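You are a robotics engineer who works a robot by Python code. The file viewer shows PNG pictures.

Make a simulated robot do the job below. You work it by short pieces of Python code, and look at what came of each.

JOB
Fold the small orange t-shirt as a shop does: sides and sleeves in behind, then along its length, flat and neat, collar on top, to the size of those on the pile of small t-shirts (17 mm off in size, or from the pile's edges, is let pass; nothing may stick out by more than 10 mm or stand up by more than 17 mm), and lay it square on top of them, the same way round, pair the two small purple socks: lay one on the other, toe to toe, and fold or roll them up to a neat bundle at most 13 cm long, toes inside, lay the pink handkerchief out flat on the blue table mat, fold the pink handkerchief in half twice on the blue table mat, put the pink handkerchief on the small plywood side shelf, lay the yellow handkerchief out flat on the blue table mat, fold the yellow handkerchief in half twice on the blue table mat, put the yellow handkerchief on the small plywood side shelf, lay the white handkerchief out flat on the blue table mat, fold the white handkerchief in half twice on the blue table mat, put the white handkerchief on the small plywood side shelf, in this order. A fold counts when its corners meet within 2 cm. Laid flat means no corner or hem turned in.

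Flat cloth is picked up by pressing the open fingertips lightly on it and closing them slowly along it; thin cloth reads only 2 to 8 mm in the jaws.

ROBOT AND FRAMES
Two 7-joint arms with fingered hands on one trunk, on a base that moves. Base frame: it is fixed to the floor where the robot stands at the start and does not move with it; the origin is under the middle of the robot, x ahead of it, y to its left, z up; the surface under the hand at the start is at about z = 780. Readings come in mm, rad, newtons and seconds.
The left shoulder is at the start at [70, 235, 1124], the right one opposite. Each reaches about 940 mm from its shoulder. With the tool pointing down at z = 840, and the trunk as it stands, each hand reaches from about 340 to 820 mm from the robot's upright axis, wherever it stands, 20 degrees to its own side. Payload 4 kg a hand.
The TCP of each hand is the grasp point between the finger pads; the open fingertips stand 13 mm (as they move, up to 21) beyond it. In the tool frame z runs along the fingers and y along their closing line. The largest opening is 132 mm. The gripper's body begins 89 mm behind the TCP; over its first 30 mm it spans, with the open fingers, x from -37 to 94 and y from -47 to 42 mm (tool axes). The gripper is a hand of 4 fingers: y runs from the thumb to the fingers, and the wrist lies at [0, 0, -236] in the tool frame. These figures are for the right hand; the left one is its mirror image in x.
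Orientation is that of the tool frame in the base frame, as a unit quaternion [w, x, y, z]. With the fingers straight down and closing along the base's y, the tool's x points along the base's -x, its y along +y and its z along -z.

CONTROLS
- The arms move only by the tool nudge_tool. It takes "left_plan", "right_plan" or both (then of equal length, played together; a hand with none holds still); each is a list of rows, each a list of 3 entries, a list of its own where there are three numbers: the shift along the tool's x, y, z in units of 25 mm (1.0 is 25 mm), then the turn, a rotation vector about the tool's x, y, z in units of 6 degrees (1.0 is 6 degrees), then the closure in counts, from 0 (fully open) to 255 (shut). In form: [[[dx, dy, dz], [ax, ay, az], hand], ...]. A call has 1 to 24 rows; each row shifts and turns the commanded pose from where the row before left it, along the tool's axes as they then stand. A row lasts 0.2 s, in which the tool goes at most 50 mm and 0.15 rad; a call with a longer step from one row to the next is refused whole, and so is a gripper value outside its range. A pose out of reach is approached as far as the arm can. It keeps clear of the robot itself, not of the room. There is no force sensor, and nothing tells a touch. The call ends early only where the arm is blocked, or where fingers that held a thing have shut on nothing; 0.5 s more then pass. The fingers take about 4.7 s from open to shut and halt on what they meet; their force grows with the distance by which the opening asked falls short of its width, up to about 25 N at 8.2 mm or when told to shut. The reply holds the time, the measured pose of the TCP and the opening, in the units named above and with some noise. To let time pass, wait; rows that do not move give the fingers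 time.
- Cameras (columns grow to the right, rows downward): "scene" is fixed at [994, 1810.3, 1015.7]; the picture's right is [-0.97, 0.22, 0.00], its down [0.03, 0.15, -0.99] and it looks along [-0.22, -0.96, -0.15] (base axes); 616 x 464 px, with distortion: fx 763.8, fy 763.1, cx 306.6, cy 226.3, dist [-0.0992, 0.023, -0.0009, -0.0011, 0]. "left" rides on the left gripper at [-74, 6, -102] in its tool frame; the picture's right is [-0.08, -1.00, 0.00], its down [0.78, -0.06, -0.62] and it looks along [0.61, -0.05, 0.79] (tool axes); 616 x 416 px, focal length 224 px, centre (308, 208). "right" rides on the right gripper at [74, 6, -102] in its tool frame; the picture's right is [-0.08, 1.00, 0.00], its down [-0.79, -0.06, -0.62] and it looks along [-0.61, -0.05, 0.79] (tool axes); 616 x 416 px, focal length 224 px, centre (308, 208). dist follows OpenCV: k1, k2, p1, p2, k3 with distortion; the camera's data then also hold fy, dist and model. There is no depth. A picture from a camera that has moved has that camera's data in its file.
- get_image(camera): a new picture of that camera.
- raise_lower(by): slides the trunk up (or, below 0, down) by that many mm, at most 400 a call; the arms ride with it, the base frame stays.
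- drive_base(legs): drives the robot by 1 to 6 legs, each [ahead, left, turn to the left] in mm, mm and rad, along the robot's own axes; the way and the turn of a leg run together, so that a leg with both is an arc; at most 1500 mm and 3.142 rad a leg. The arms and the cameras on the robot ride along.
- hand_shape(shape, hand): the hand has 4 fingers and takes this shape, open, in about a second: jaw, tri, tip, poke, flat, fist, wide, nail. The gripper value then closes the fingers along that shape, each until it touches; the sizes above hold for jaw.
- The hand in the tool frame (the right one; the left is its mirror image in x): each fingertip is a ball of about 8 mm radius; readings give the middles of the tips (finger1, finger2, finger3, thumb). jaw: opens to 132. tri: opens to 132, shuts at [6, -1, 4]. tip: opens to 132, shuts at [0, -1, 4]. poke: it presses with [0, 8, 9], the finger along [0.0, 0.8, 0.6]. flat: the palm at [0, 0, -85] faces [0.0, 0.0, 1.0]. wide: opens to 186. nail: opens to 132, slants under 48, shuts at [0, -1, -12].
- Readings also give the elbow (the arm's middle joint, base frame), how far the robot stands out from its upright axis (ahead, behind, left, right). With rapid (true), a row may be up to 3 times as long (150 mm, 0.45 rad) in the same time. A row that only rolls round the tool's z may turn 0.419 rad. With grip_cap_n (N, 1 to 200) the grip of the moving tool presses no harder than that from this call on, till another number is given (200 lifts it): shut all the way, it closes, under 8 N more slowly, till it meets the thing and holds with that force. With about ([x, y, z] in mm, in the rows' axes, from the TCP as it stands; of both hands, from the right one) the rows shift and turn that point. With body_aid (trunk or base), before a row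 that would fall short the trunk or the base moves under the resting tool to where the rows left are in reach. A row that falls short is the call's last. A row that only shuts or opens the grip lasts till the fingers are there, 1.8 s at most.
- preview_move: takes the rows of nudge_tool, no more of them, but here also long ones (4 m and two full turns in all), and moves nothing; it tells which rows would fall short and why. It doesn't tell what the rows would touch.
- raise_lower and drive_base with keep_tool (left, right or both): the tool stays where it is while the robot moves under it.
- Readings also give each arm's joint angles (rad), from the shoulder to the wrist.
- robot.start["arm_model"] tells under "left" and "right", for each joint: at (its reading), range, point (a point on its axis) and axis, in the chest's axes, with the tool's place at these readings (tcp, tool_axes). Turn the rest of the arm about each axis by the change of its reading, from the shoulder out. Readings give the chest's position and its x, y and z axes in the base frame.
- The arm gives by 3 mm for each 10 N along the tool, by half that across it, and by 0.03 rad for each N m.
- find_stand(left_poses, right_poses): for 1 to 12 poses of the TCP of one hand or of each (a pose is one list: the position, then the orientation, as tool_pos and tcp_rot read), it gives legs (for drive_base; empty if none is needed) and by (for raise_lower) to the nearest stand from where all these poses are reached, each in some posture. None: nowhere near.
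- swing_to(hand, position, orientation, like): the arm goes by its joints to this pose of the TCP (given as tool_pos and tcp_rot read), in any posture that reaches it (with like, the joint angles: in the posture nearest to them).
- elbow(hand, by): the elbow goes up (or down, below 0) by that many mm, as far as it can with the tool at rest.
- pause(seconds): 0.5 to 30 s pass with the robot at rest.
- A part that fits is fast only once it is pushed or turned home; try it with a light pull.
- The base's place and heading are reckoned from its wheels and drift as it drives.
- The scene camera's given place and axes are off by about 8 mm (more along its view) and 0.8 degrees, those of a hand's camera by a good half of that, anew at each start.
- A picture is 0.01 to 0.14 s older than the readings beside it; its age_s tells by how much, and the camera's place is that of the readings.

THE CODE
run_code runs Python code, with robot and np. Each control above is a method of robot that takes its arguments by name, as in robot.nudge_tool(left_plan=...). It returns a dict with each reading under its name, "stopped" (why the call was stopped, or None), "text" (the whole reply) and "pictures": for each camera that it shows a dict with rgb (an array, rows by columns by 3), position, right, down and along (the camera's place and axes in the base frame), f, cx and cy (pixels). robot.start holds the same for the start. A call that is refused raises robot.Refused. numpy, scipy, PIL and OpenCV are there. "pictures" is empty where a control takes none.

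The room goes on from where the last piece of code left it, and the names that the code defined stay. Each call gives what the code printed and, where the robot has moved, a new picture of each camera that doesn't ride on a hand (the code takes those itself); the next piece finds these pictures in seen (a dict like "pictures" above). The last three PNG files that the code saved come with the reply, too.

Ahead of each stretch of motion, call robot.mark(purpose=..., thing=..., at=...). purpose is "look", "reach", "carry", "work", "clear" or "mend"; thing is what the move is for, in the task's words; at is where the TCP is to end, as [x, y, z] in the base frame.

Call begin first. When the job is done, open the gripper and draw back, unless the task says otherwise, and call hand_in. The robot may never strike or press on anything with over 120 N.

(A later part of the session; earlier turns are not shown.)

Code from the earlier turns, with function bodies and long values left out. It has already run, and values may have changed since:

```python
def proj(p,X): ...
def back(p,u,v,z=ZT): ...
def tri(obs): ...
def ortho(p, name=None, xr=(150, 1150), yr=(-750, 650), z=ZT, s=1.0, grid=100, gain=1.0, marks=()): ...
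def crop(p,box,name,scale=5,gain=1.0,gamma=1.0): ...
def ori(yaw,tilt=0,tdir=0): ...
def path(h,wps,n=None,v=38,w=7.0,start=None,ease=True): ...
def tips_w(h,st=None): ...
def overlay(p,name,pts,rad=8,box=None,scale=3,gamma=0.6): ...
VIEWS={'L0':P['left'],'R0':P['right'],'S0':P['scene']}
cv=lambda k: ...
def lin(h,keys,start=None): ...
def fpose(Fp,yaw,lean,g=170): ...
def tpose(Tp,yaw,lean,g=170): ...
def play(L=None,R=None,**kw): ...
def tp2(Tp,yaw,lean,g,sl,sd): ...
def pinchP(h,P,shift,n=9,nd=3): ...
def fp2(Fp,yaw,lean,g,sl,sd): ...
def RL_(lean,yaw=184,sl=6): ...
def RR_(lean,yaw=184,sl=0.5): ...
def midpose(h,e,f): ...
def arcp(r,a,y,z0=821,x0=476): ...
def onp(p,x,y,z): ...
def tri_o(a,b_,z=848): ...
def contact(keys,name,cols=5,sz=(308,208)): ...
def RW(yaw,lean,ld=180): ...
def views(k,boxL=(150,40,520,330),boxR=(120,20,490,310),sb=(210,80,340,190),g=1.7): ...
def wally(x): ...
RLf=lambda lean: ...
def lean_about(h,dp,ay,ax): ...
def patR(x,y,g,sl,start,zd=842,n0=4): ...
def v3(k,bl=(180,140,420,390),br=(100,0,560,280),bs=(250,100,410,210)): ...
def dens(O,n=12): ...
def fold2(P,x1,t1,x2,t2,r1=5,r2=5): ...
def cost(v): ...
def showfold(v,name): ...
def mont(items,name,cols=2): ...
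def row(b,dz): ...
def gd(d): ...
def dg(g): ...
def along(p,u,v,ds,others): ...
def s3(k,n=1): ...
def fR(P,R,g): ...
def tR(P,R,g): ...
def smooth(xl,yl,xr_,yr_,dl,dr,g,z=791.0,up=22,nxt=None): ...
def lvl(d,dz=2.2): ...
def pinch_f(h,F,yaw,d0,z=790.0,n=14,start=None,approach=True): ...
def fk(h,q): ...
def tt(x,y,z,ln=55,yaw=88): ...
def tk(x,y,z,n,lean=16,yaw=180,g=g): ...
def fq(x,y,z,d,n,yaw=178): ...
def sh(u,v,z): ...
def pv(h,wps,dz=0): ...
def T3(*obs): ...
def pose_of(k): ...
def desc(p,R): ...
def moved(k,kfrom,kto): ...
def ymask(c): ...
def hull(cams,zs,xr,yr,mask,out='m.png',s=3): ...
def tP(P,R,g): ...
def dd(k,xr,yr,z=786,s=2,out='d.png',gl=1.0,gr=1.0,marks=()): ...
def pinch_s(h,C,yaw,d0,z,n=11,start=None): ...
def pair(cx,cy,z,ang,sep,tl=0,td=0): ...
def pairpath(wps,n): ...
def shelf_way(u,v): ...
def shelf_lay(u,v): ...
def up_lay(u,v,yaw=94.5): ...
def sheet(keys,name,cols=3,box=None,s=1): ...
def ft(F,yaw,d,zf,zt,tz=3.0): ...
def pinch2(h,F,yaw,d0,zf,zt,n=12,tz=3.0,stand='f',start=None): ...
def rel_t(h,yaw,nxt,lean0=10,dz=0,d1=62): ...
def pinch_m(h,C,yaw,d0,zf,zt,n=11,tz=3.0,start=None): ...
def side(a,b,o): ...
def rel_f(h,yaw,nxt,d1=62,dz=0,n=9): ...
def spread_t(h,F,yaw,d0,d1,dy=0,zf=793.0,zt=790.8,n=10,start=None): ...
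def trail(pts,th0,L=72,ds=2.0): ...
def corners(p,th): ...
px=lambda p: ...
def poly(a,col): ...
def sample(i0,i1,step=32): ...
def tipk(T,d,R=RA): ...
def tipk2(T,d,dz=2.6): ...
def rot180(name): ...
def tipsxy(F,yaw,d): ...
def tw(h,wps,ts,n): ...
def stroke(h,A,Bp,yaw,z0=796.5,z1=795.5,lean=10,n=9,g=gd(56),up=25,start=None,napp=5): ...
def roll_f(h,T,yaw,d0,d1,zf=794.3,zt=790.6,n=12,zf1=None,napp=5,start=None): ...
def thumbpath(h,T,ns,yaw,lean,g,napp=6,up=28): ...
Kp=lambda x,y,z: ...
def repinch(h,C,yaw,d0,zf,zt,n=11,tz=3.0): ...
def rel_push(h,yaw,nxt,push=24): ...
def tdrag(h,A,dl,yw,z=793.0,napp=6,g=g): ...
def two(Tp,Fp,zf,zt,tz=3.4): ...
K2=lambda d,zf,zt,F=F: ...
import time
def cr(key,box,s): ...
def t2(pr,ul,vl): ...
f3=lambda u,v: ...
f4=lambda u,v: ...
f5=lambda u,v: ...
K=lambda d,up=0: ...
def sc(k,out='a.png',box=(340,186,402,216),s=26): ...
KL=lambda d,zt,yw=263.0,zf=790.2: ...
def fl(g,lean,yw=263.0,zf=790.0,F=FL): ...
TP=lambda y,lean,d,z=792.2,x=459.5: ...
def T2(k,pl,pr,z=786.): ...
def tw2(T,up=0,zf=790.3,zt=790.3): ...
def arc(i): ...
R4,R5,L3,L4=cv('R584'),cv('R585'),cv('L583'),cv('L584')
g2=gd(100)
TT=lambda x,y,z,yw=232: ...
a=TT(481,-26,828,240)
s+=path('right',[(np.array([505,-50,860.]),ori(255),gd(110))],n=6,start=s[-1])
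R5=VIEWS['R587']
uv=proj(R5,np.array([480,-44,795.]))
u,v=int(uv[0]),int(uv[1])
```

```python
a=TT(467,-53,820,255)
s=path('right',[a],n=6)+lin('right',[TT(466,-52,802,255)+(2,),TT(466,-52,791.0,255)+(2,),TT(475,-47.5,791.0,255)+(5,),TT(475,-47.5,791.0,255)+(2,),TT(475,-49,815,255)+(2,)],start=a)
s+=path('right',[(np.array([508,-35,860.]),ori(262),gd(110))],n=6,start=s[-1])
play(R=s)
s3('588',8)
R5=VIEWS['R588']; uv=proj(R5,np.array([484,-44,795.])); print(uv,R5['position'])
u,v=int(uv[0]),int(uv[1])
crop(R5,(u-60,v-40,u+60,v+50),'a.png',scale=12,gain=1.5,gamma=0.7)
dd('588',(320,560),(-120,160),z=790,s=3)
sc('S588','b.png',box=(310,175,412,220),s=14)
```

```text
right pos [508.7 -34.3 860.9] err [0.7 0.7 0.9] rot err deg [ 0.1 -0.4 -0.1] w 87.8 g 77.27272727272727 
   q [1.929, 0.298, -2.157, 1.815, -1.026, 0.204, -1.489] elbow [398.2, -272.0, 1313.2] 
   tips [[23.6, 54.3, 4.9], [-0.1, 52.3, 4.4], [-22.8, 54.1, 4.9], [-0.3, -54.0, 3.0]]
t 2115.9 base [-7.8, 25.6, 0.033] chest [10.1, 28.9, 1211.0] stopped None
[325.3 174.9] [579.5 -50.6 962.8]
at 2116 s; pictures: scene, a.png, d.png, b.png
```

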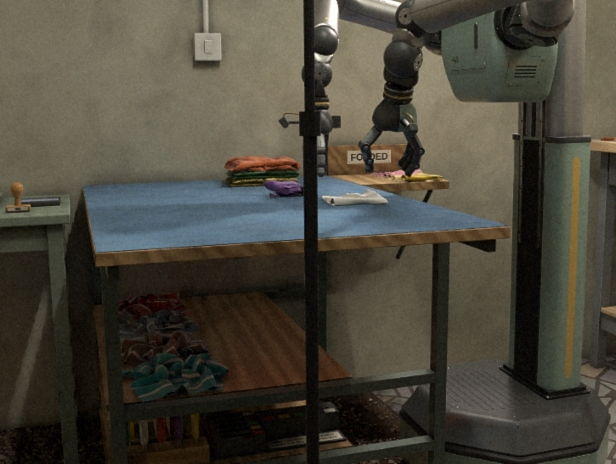

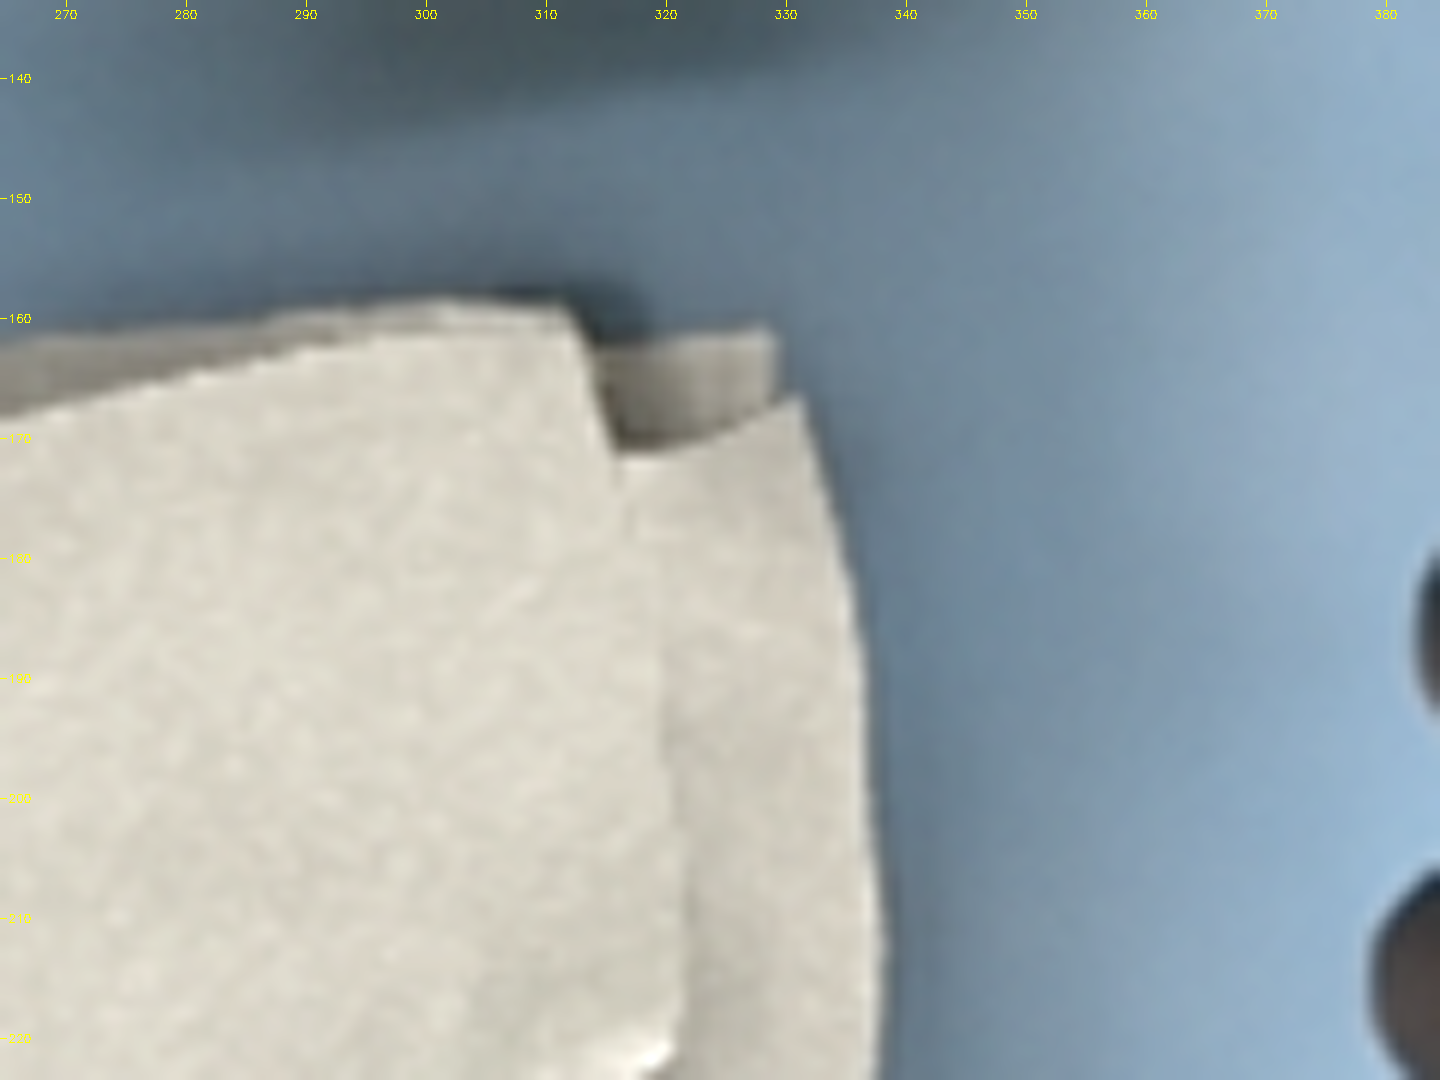

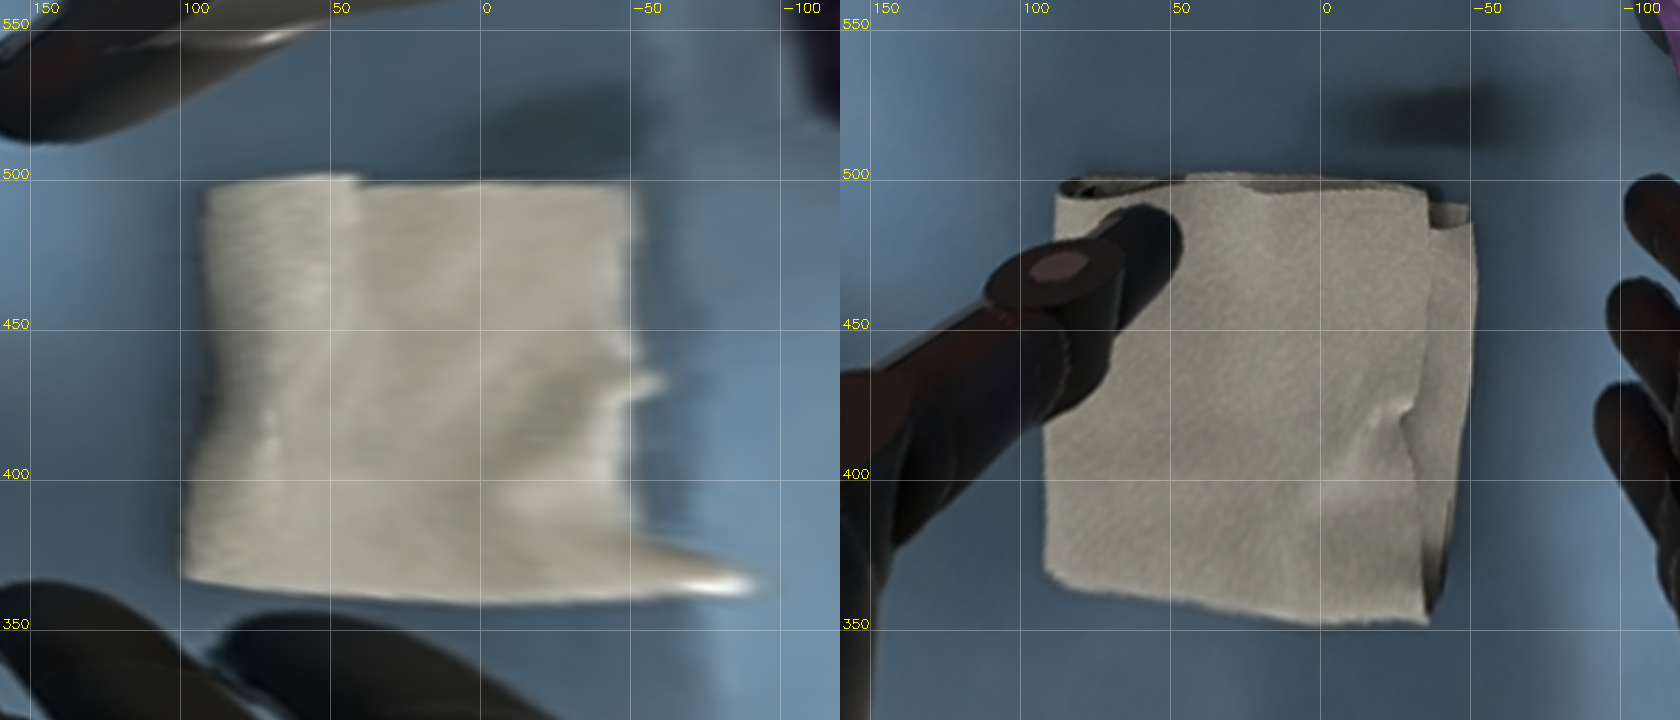

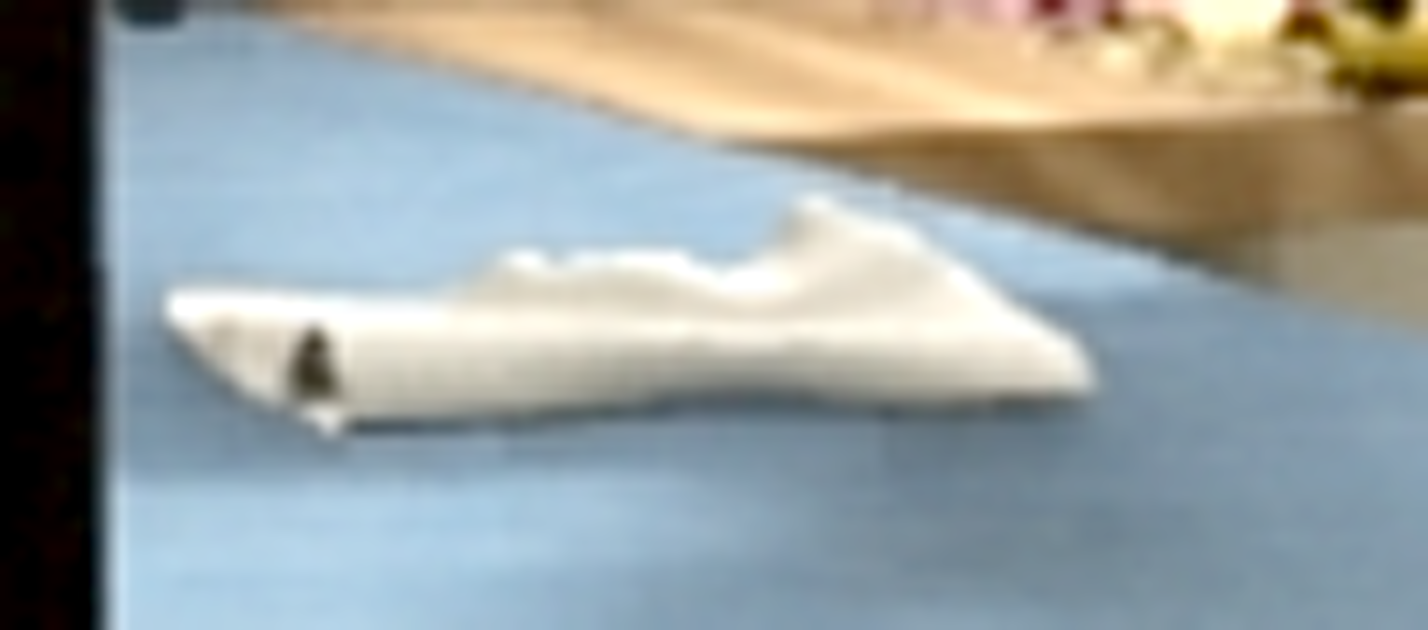

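```python
a=TT(501,-17,820,262)
s=path('right',[a],n=5)+lin('right',[TT(500,-17,802,262)+(2,),TT(500,-17,790.8,262)+(2,),TT(492,-27,790.8,262)+(6,),TT(492,-27,790.8,262)+(2,),TT(492,-27,815,262)+(2,)],start=a)
s+=path('right',[(np.array([505,-25,860.]),ori(266),gd(110))],n=6,start=s[-1])
play(R=s)
s3('589',8)
R5=VIEWS['R589']; uv=proj(R5,np.array([484,-44,795.])); print(uv,R5['position'])
u,v=int(uv[0]),int(uv[1])
crop(R5,(u-60,v-40,u+60,v+50),'a.png',scale=12,gain=1.5,gamma=0.7)
dd('589',(320,560),(-120,160),z=790,s=3)
sc('S589','b.png',box=(310,175,412,220),s=14)
```

```text
right pos [505.1 -24.7 860.4] err [0.1 0.3 0.4] rot err deg [ 0.2 -0.4  0.1] w 90.3 g 77.27272727272727 
   q [1.878, 0.3, -2.089, 1.803, -1.089, 0.173, -1.567] elbow [403.1, -271.1, 1299.0] 
   tips [[23.2, 52.5, 5.8], [-0.1, 54.4, 4.5], [-22.7, 52.9, 4.8], [0.4, -55.2, 3.8]]
t 2121.8 base [-7.7, 25.6, 0.033] chest [10.1, 28.9, 1212.4] stopped None
[334.2 171.1] [576.8 -35.7 962.4]
at 2122 s; pictures: scene, a.png, d.png, b.png
```

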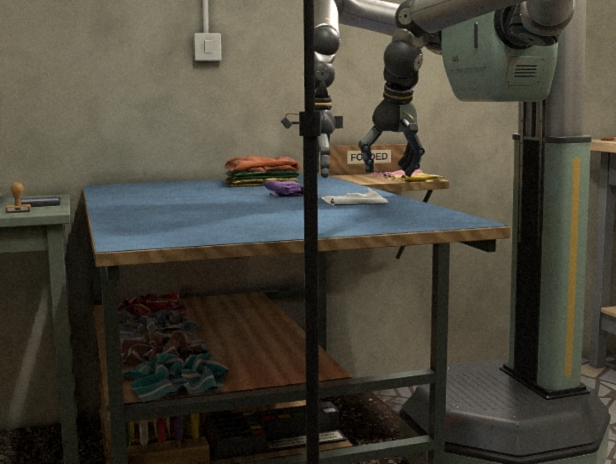

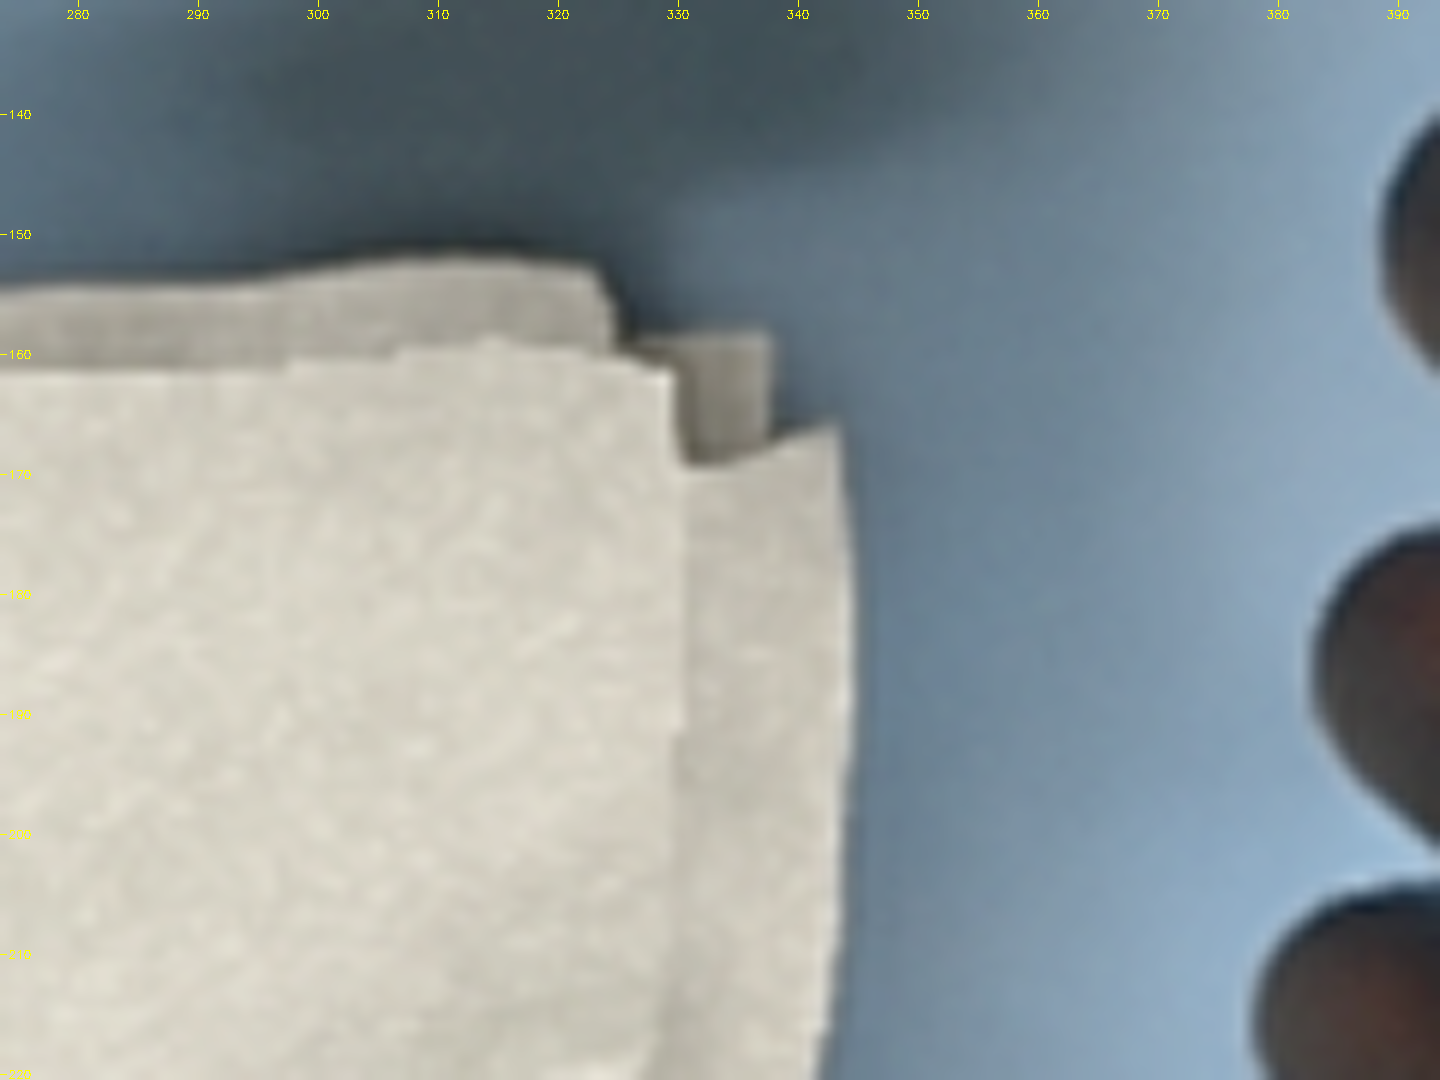

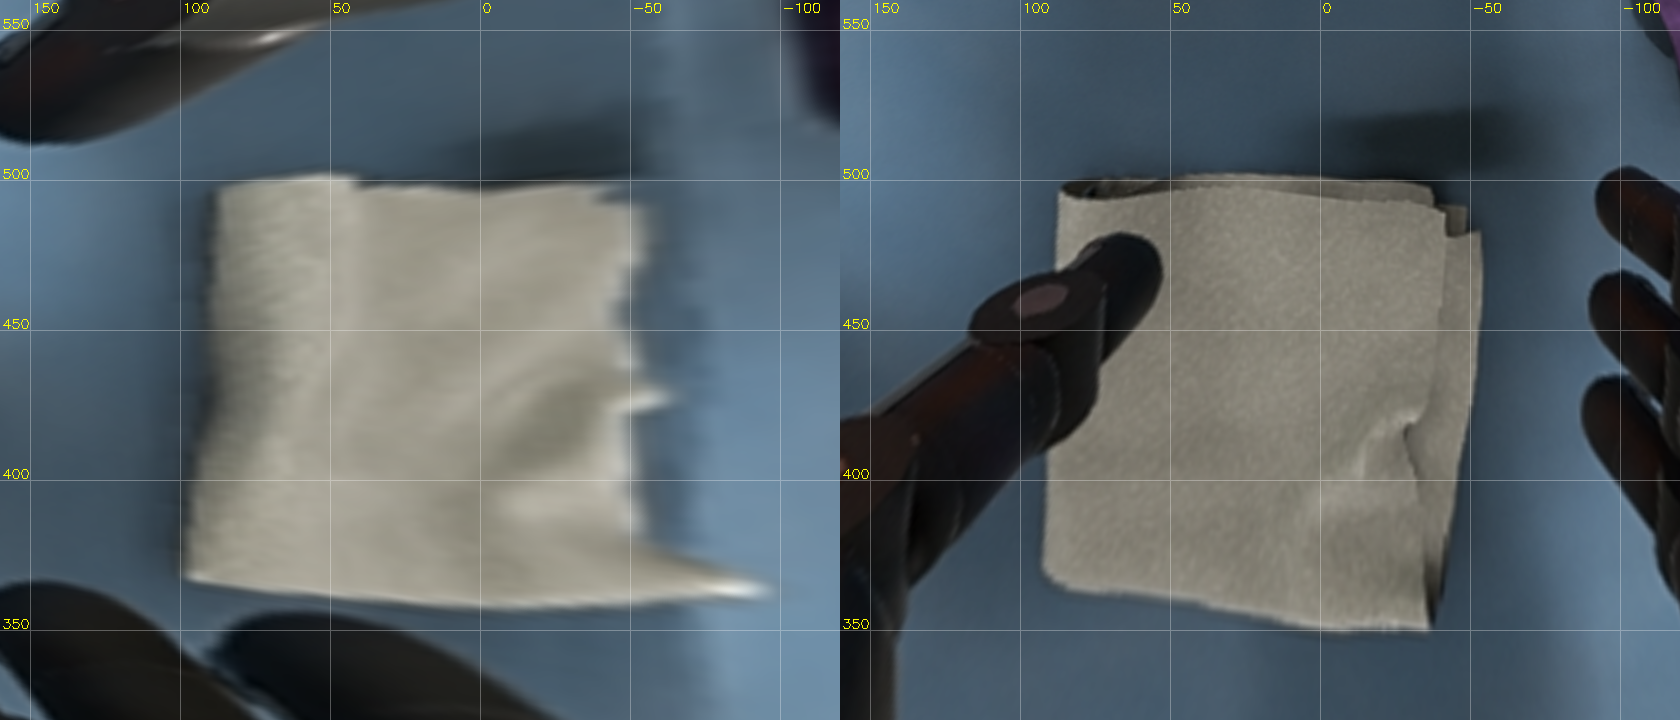

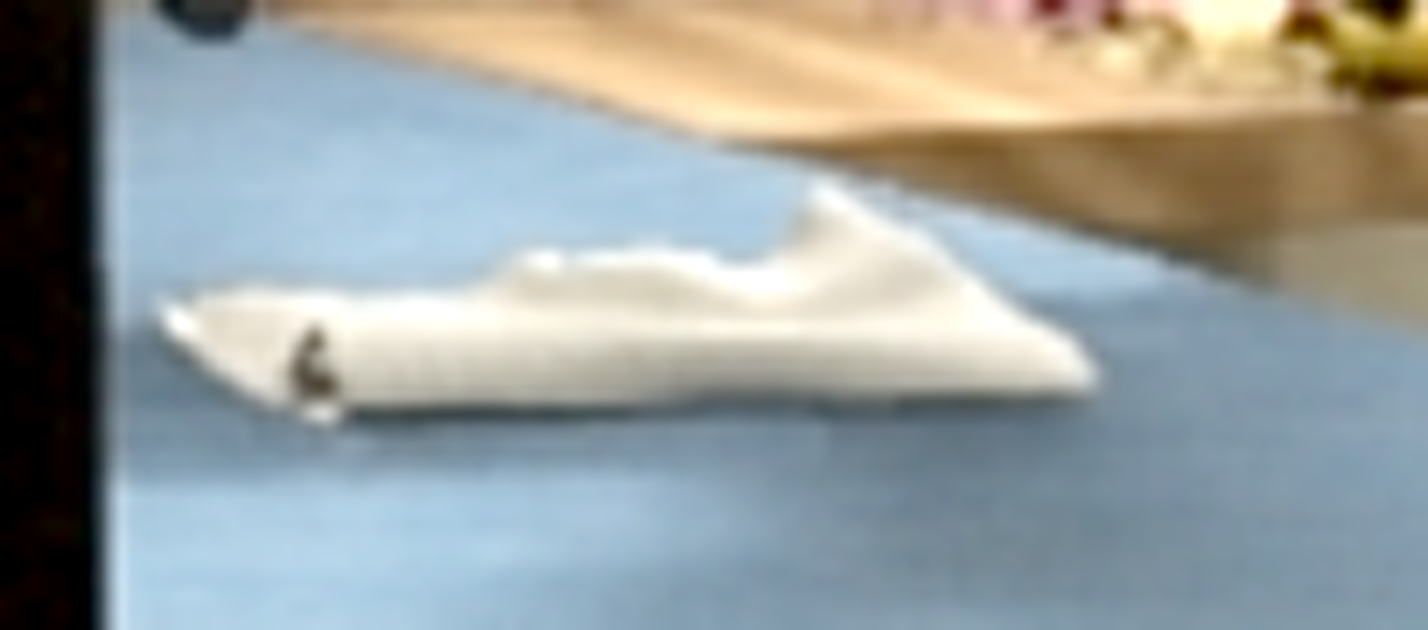

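```python
a=TT(501,-27,820,266)
s=path('right',[a],n=5)+lin('right',[TT(500.5,-27,802.5,266)+(3,)],start=a)
play(R=s)
s3('590',6)
R5=VIEWS['R590']; Tw=tips_w('right'); print(Tw[3]); uv=proj(R5,Tw[3]); u,v=int(uv[0]),int(uv[1])
overlay(cv('R590'),'a.png',[Tw[3]],box=(u-70,v-60,u+90,v+60),scale=9)
ortho(cv('R590'),'b.png',z=792,xr=(450,530),yr=(-70,20),s=10,grid=10,gain=1.4,marks=[(Tw[3][0],Tw[3][1])])
```

```text
right pos [496.7 -74.8 817.1] err [-0.4  0.9  0.3] rot err deg [ 0.4 -0.2  0.2] w 80.8 g 96.5909090909091 
   q [1.826, 0.213, -2.19, 1.747, -1.18, 0.14, -1.567] elbow [411.1, -243.0, 1280.0] 
   tips [[24.2, 48.4, 5.2], [0.6, 49.1, 4.9], [-23.8, 48.7, 5.2], [-0.6, -49.4, 2.9]]
t 2123.7 base [-7.8, 25.6, 0.033] chest [10.2, 29.1, 1212.4] stopped None
[499.3 -27.1 804.3]
at 2124 s; pictures: scene, a.png, b.png
```

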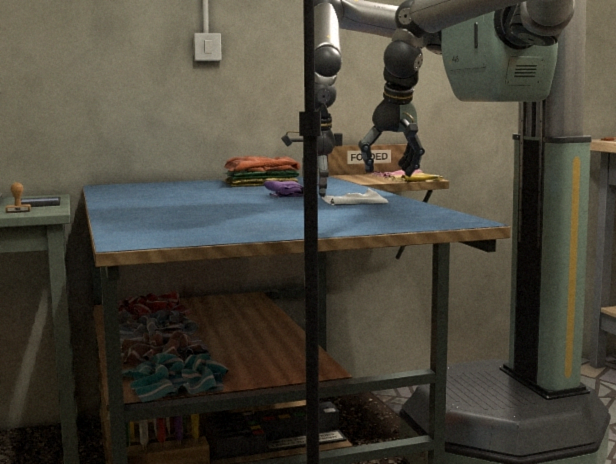

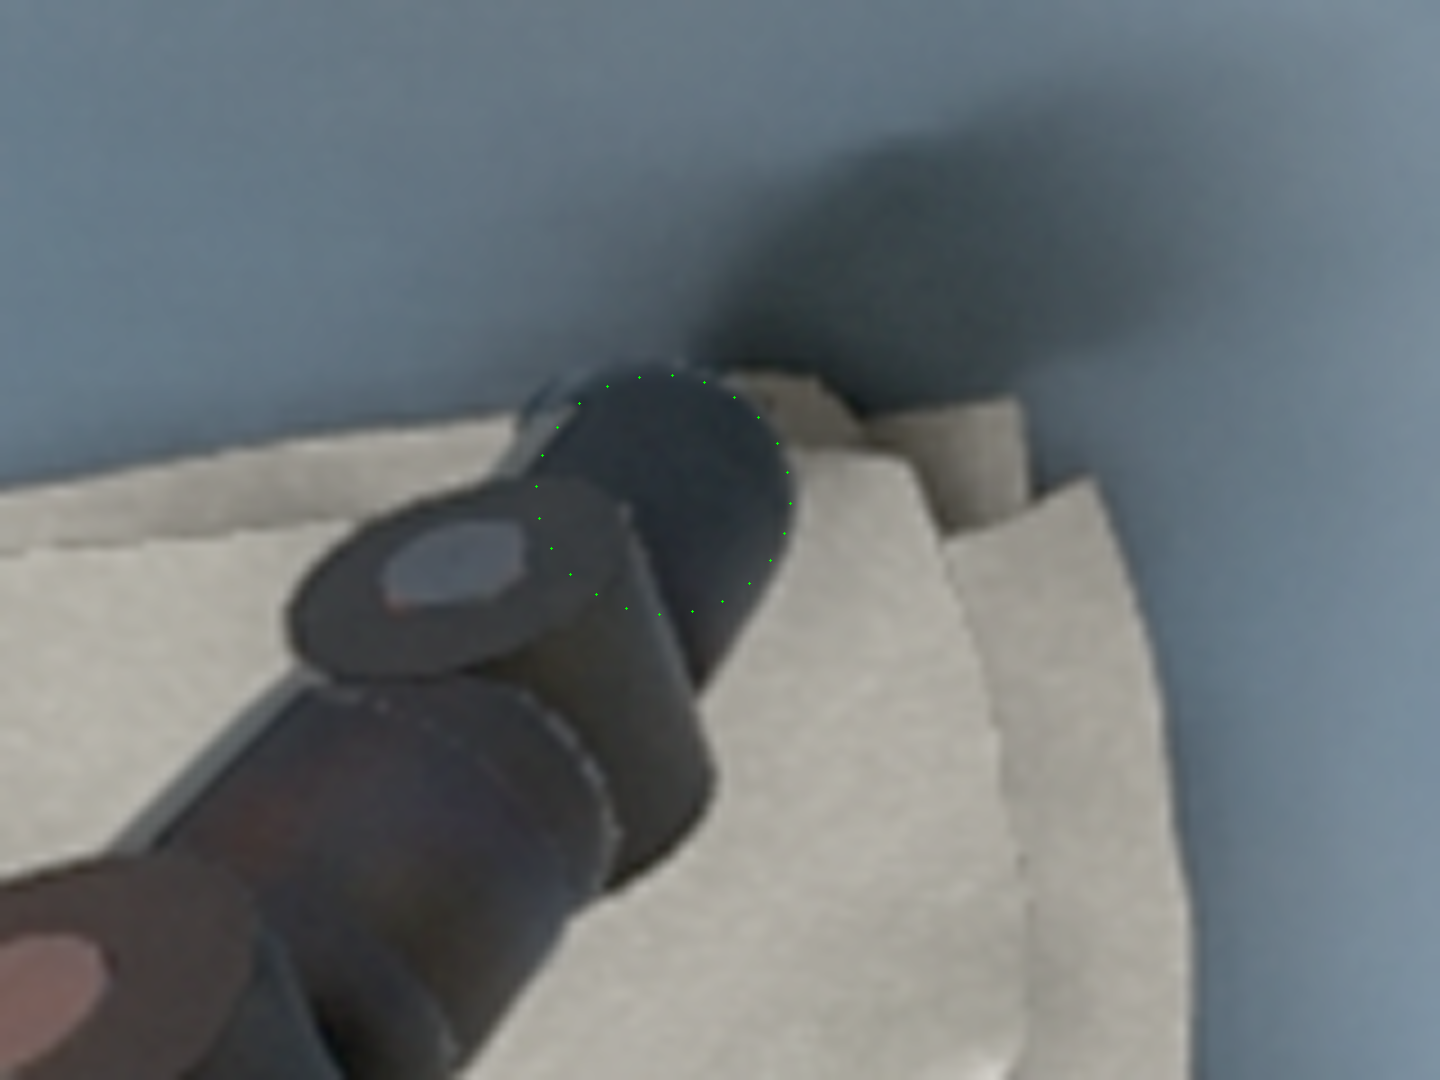

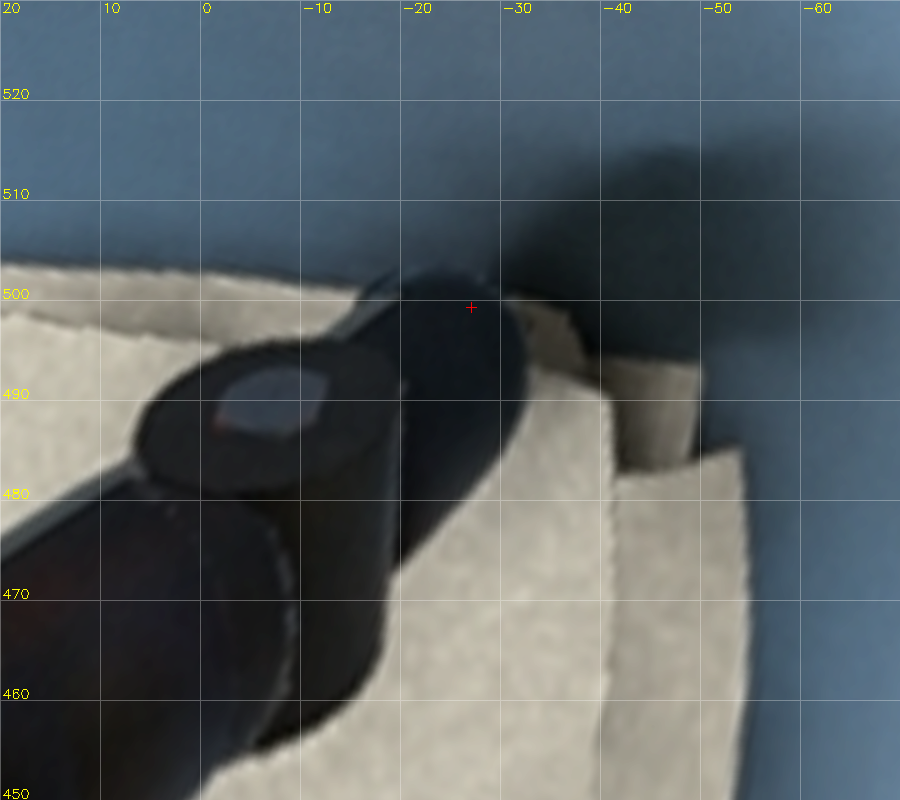

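```python
s=lin('right',[TT(500.5,-27,790.0,266)+(3,),TT(499,-38,790.0,266)+(6,),TT(499,-38,790.0,266)+(2,),TT(499,-38,815,266)+(2,)])
s+=path('right',[(np.array([505,-25,860.]),ori(266),gd(110))],n=6,start=s[-1])
play(R=s)
s3('591',8)
crop(VIEWS['R591'],(274,131,394,221),'a.png',scale=12,gain=1.5,gamma=0.7)
dd('591',(320,560),(-120,160),z=790,s=3)
sc('S591','b.png',box=(310,175,412,220),s=14)
```

```text
right pos [505.3 -24.  860.7] err [0.3 1.  0.7] rot err deg [ 0.3 -0.5 -0.1] w 90.6 g 77.27272727272727 
   q [1.88, 0.3, -2.089, 1.801, -1.087, 0.173, -1.562] elbow [403.0, -271.0, 1299.0] 
   tips [[23.1, 53.5, 5.1], [0.3, 53.2, 4.7], [-23.1, 54.5, 4.9], [0.6, -54.6, 5.1]]
t 2128.0 base [-7.8, 25.6, 0.033] chest [10.1, 28.8, 1212.3] stopped None
at 2128 s; pictures: scene, a.png, d.png, b.png
```

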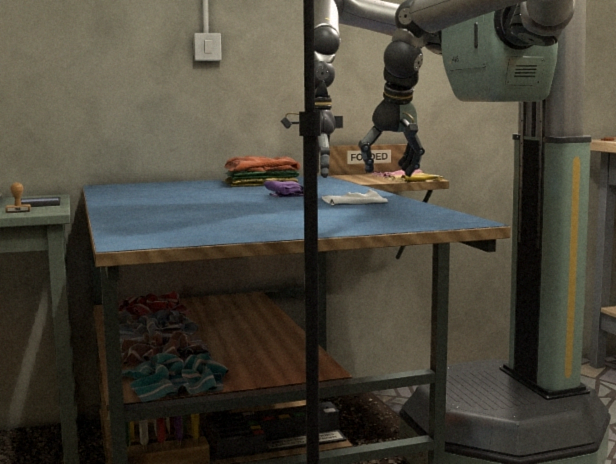

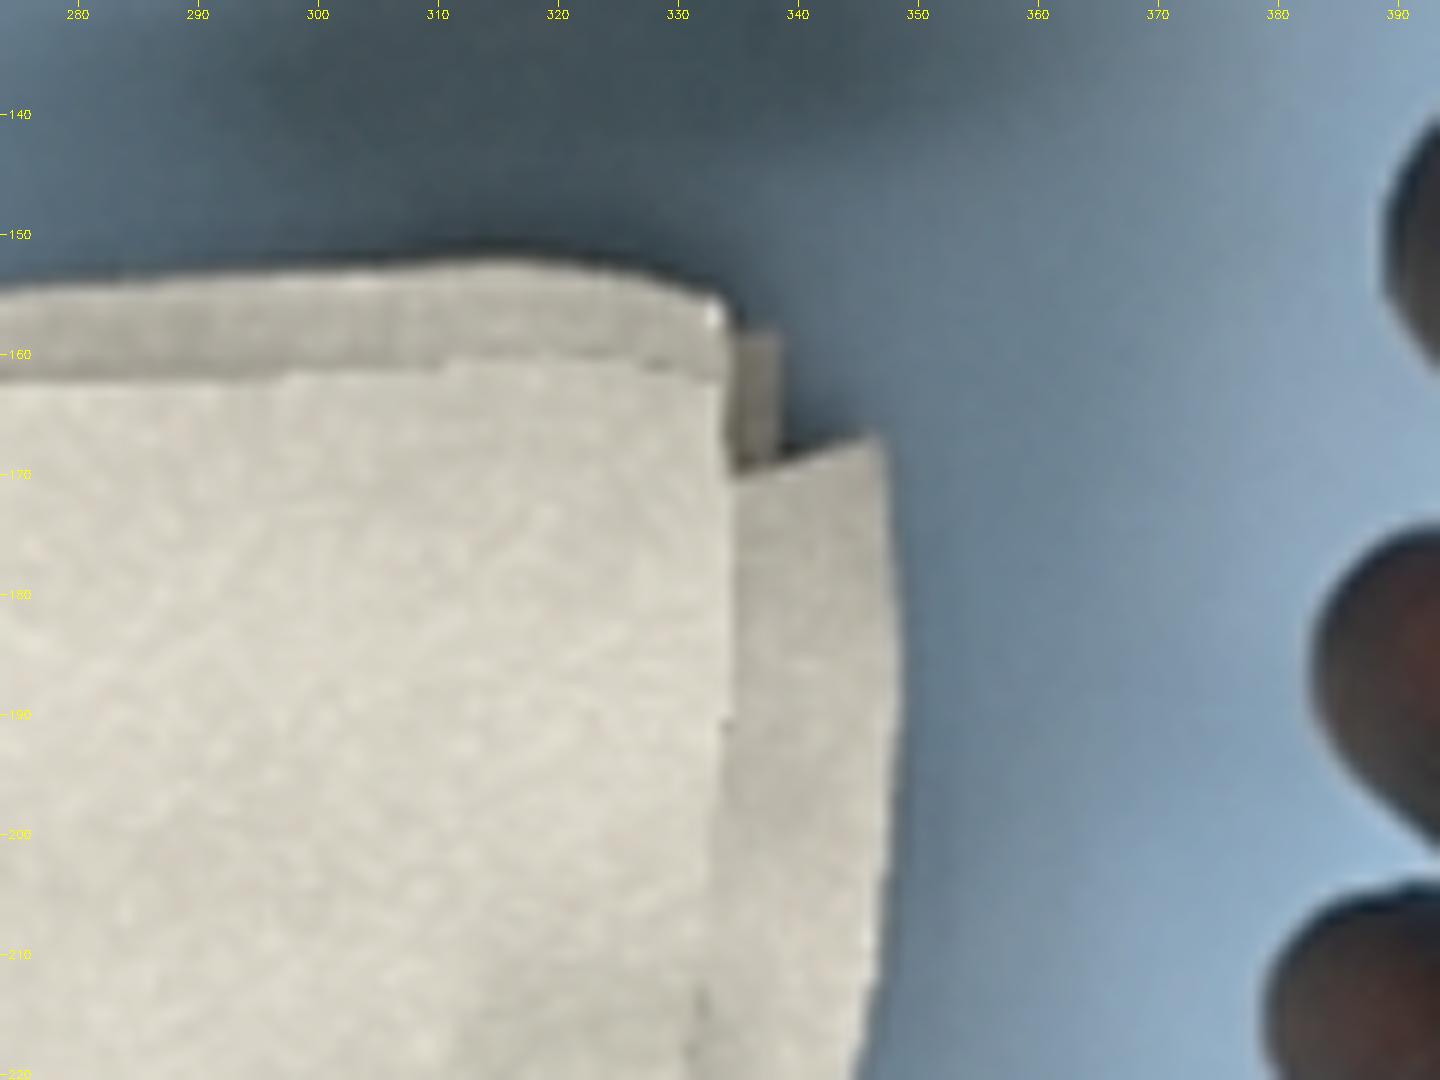

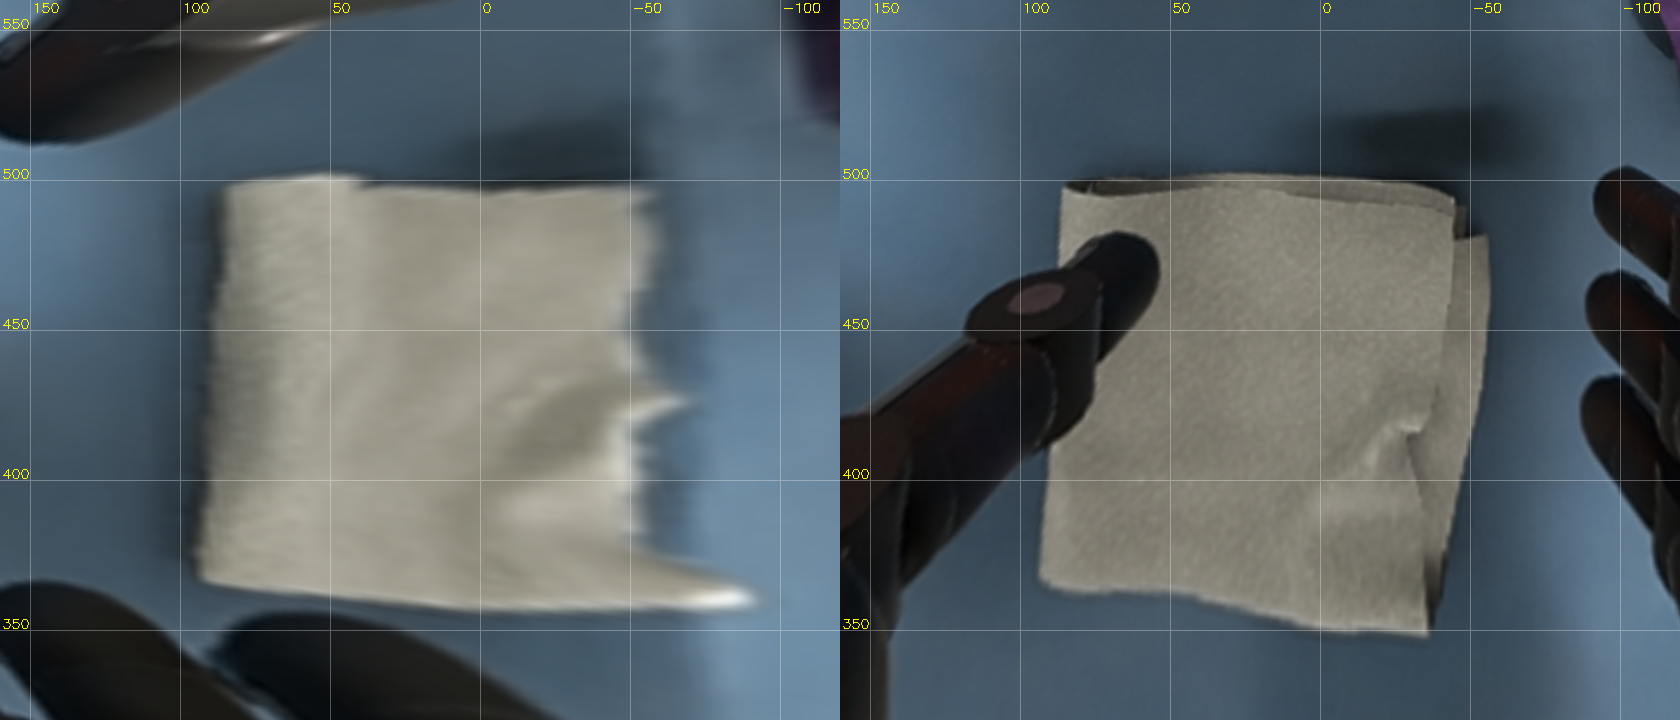

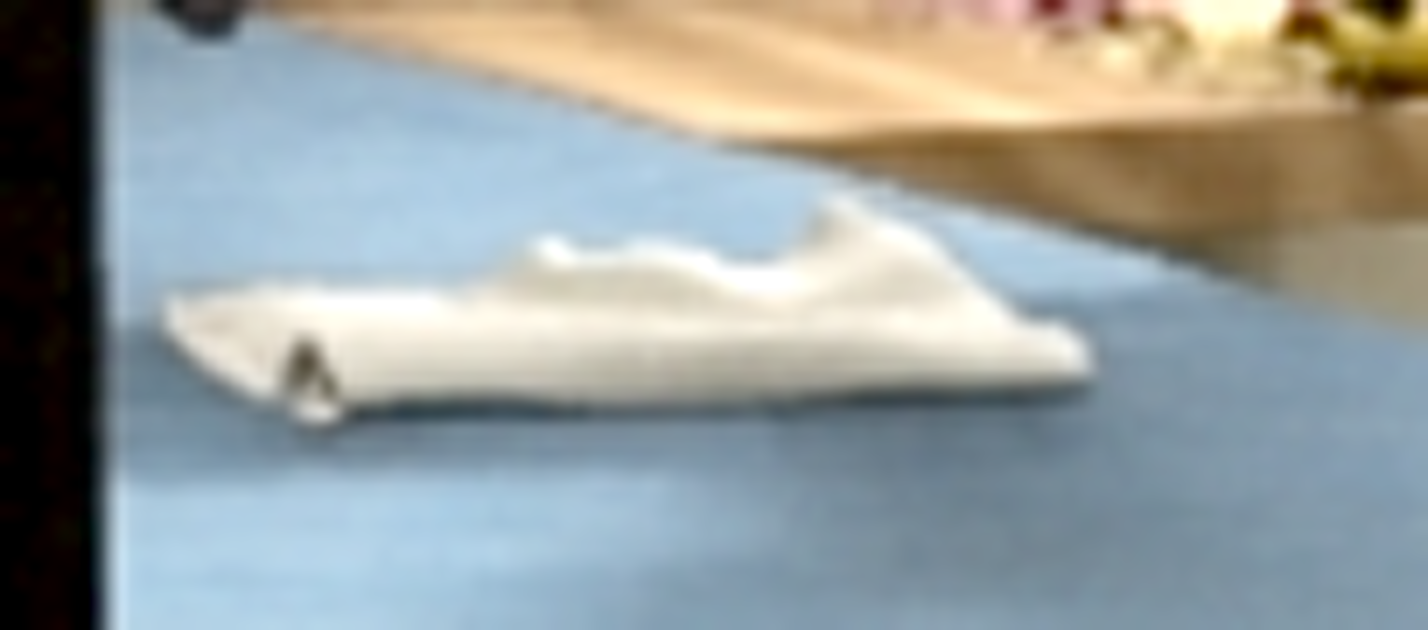

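```python
a=TT(458,-54,820,266)
s=path('right',[a],n=6)+lin('right',[TT(457,-53,802,266)+(2,),TT(457,-53,791.2,266)+(2,),TT(463,-48.5,791.2,266)+(4,),TT(463,-48.5,791.2,266)+(2,),TT(463,-49,815,266)+(2,)],start=a)
s+=path('right',[(np.array([490,-25,860.]),ori(266),gd(110))],n=6,start=s[-1])
play(R=s)
s3('592',8)
R5=VIEWS['R592']; uv=proj(R5,np.array([484,-44,795.])); u,v=int(uv[0]),int(uv[1])
crop(R5,(u-60,v-40,u+60,v+50),'a.png',scale=12,gain=1.5,gamma=0.7)
dd('592',(320,560),(-120,160),z=790,s=3)
sc('S592','b.png',box=(310,175,412,220),s=14)
print(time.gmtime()[3:5])
```

```text
right pos [490.3 -24.4 861.1] err [0.3 0.6 1.1] rot err deg [ 0.3 -0.4  0.1] w 88.2 g 77.27272727272727 
   q [1.881, 0.316, -2.075, 1.861, -1.096, 0.154, -1.529] elbow [400.9, -275.9, 1298.9] 
   tips [[23.1, 53.5, 5.1], [0.4, 53.8, 5.2], [-23.1, 54.5, 4.9], [0.6, -54.6, 5.1]]
t 2133.2 base [-7.8, 25.6, 0.033] chest [10.0, 29.2, 1210.7] stopped None
(12, 35)
at 2133 s; pictures: scene, a.png, d.png, b.png
```

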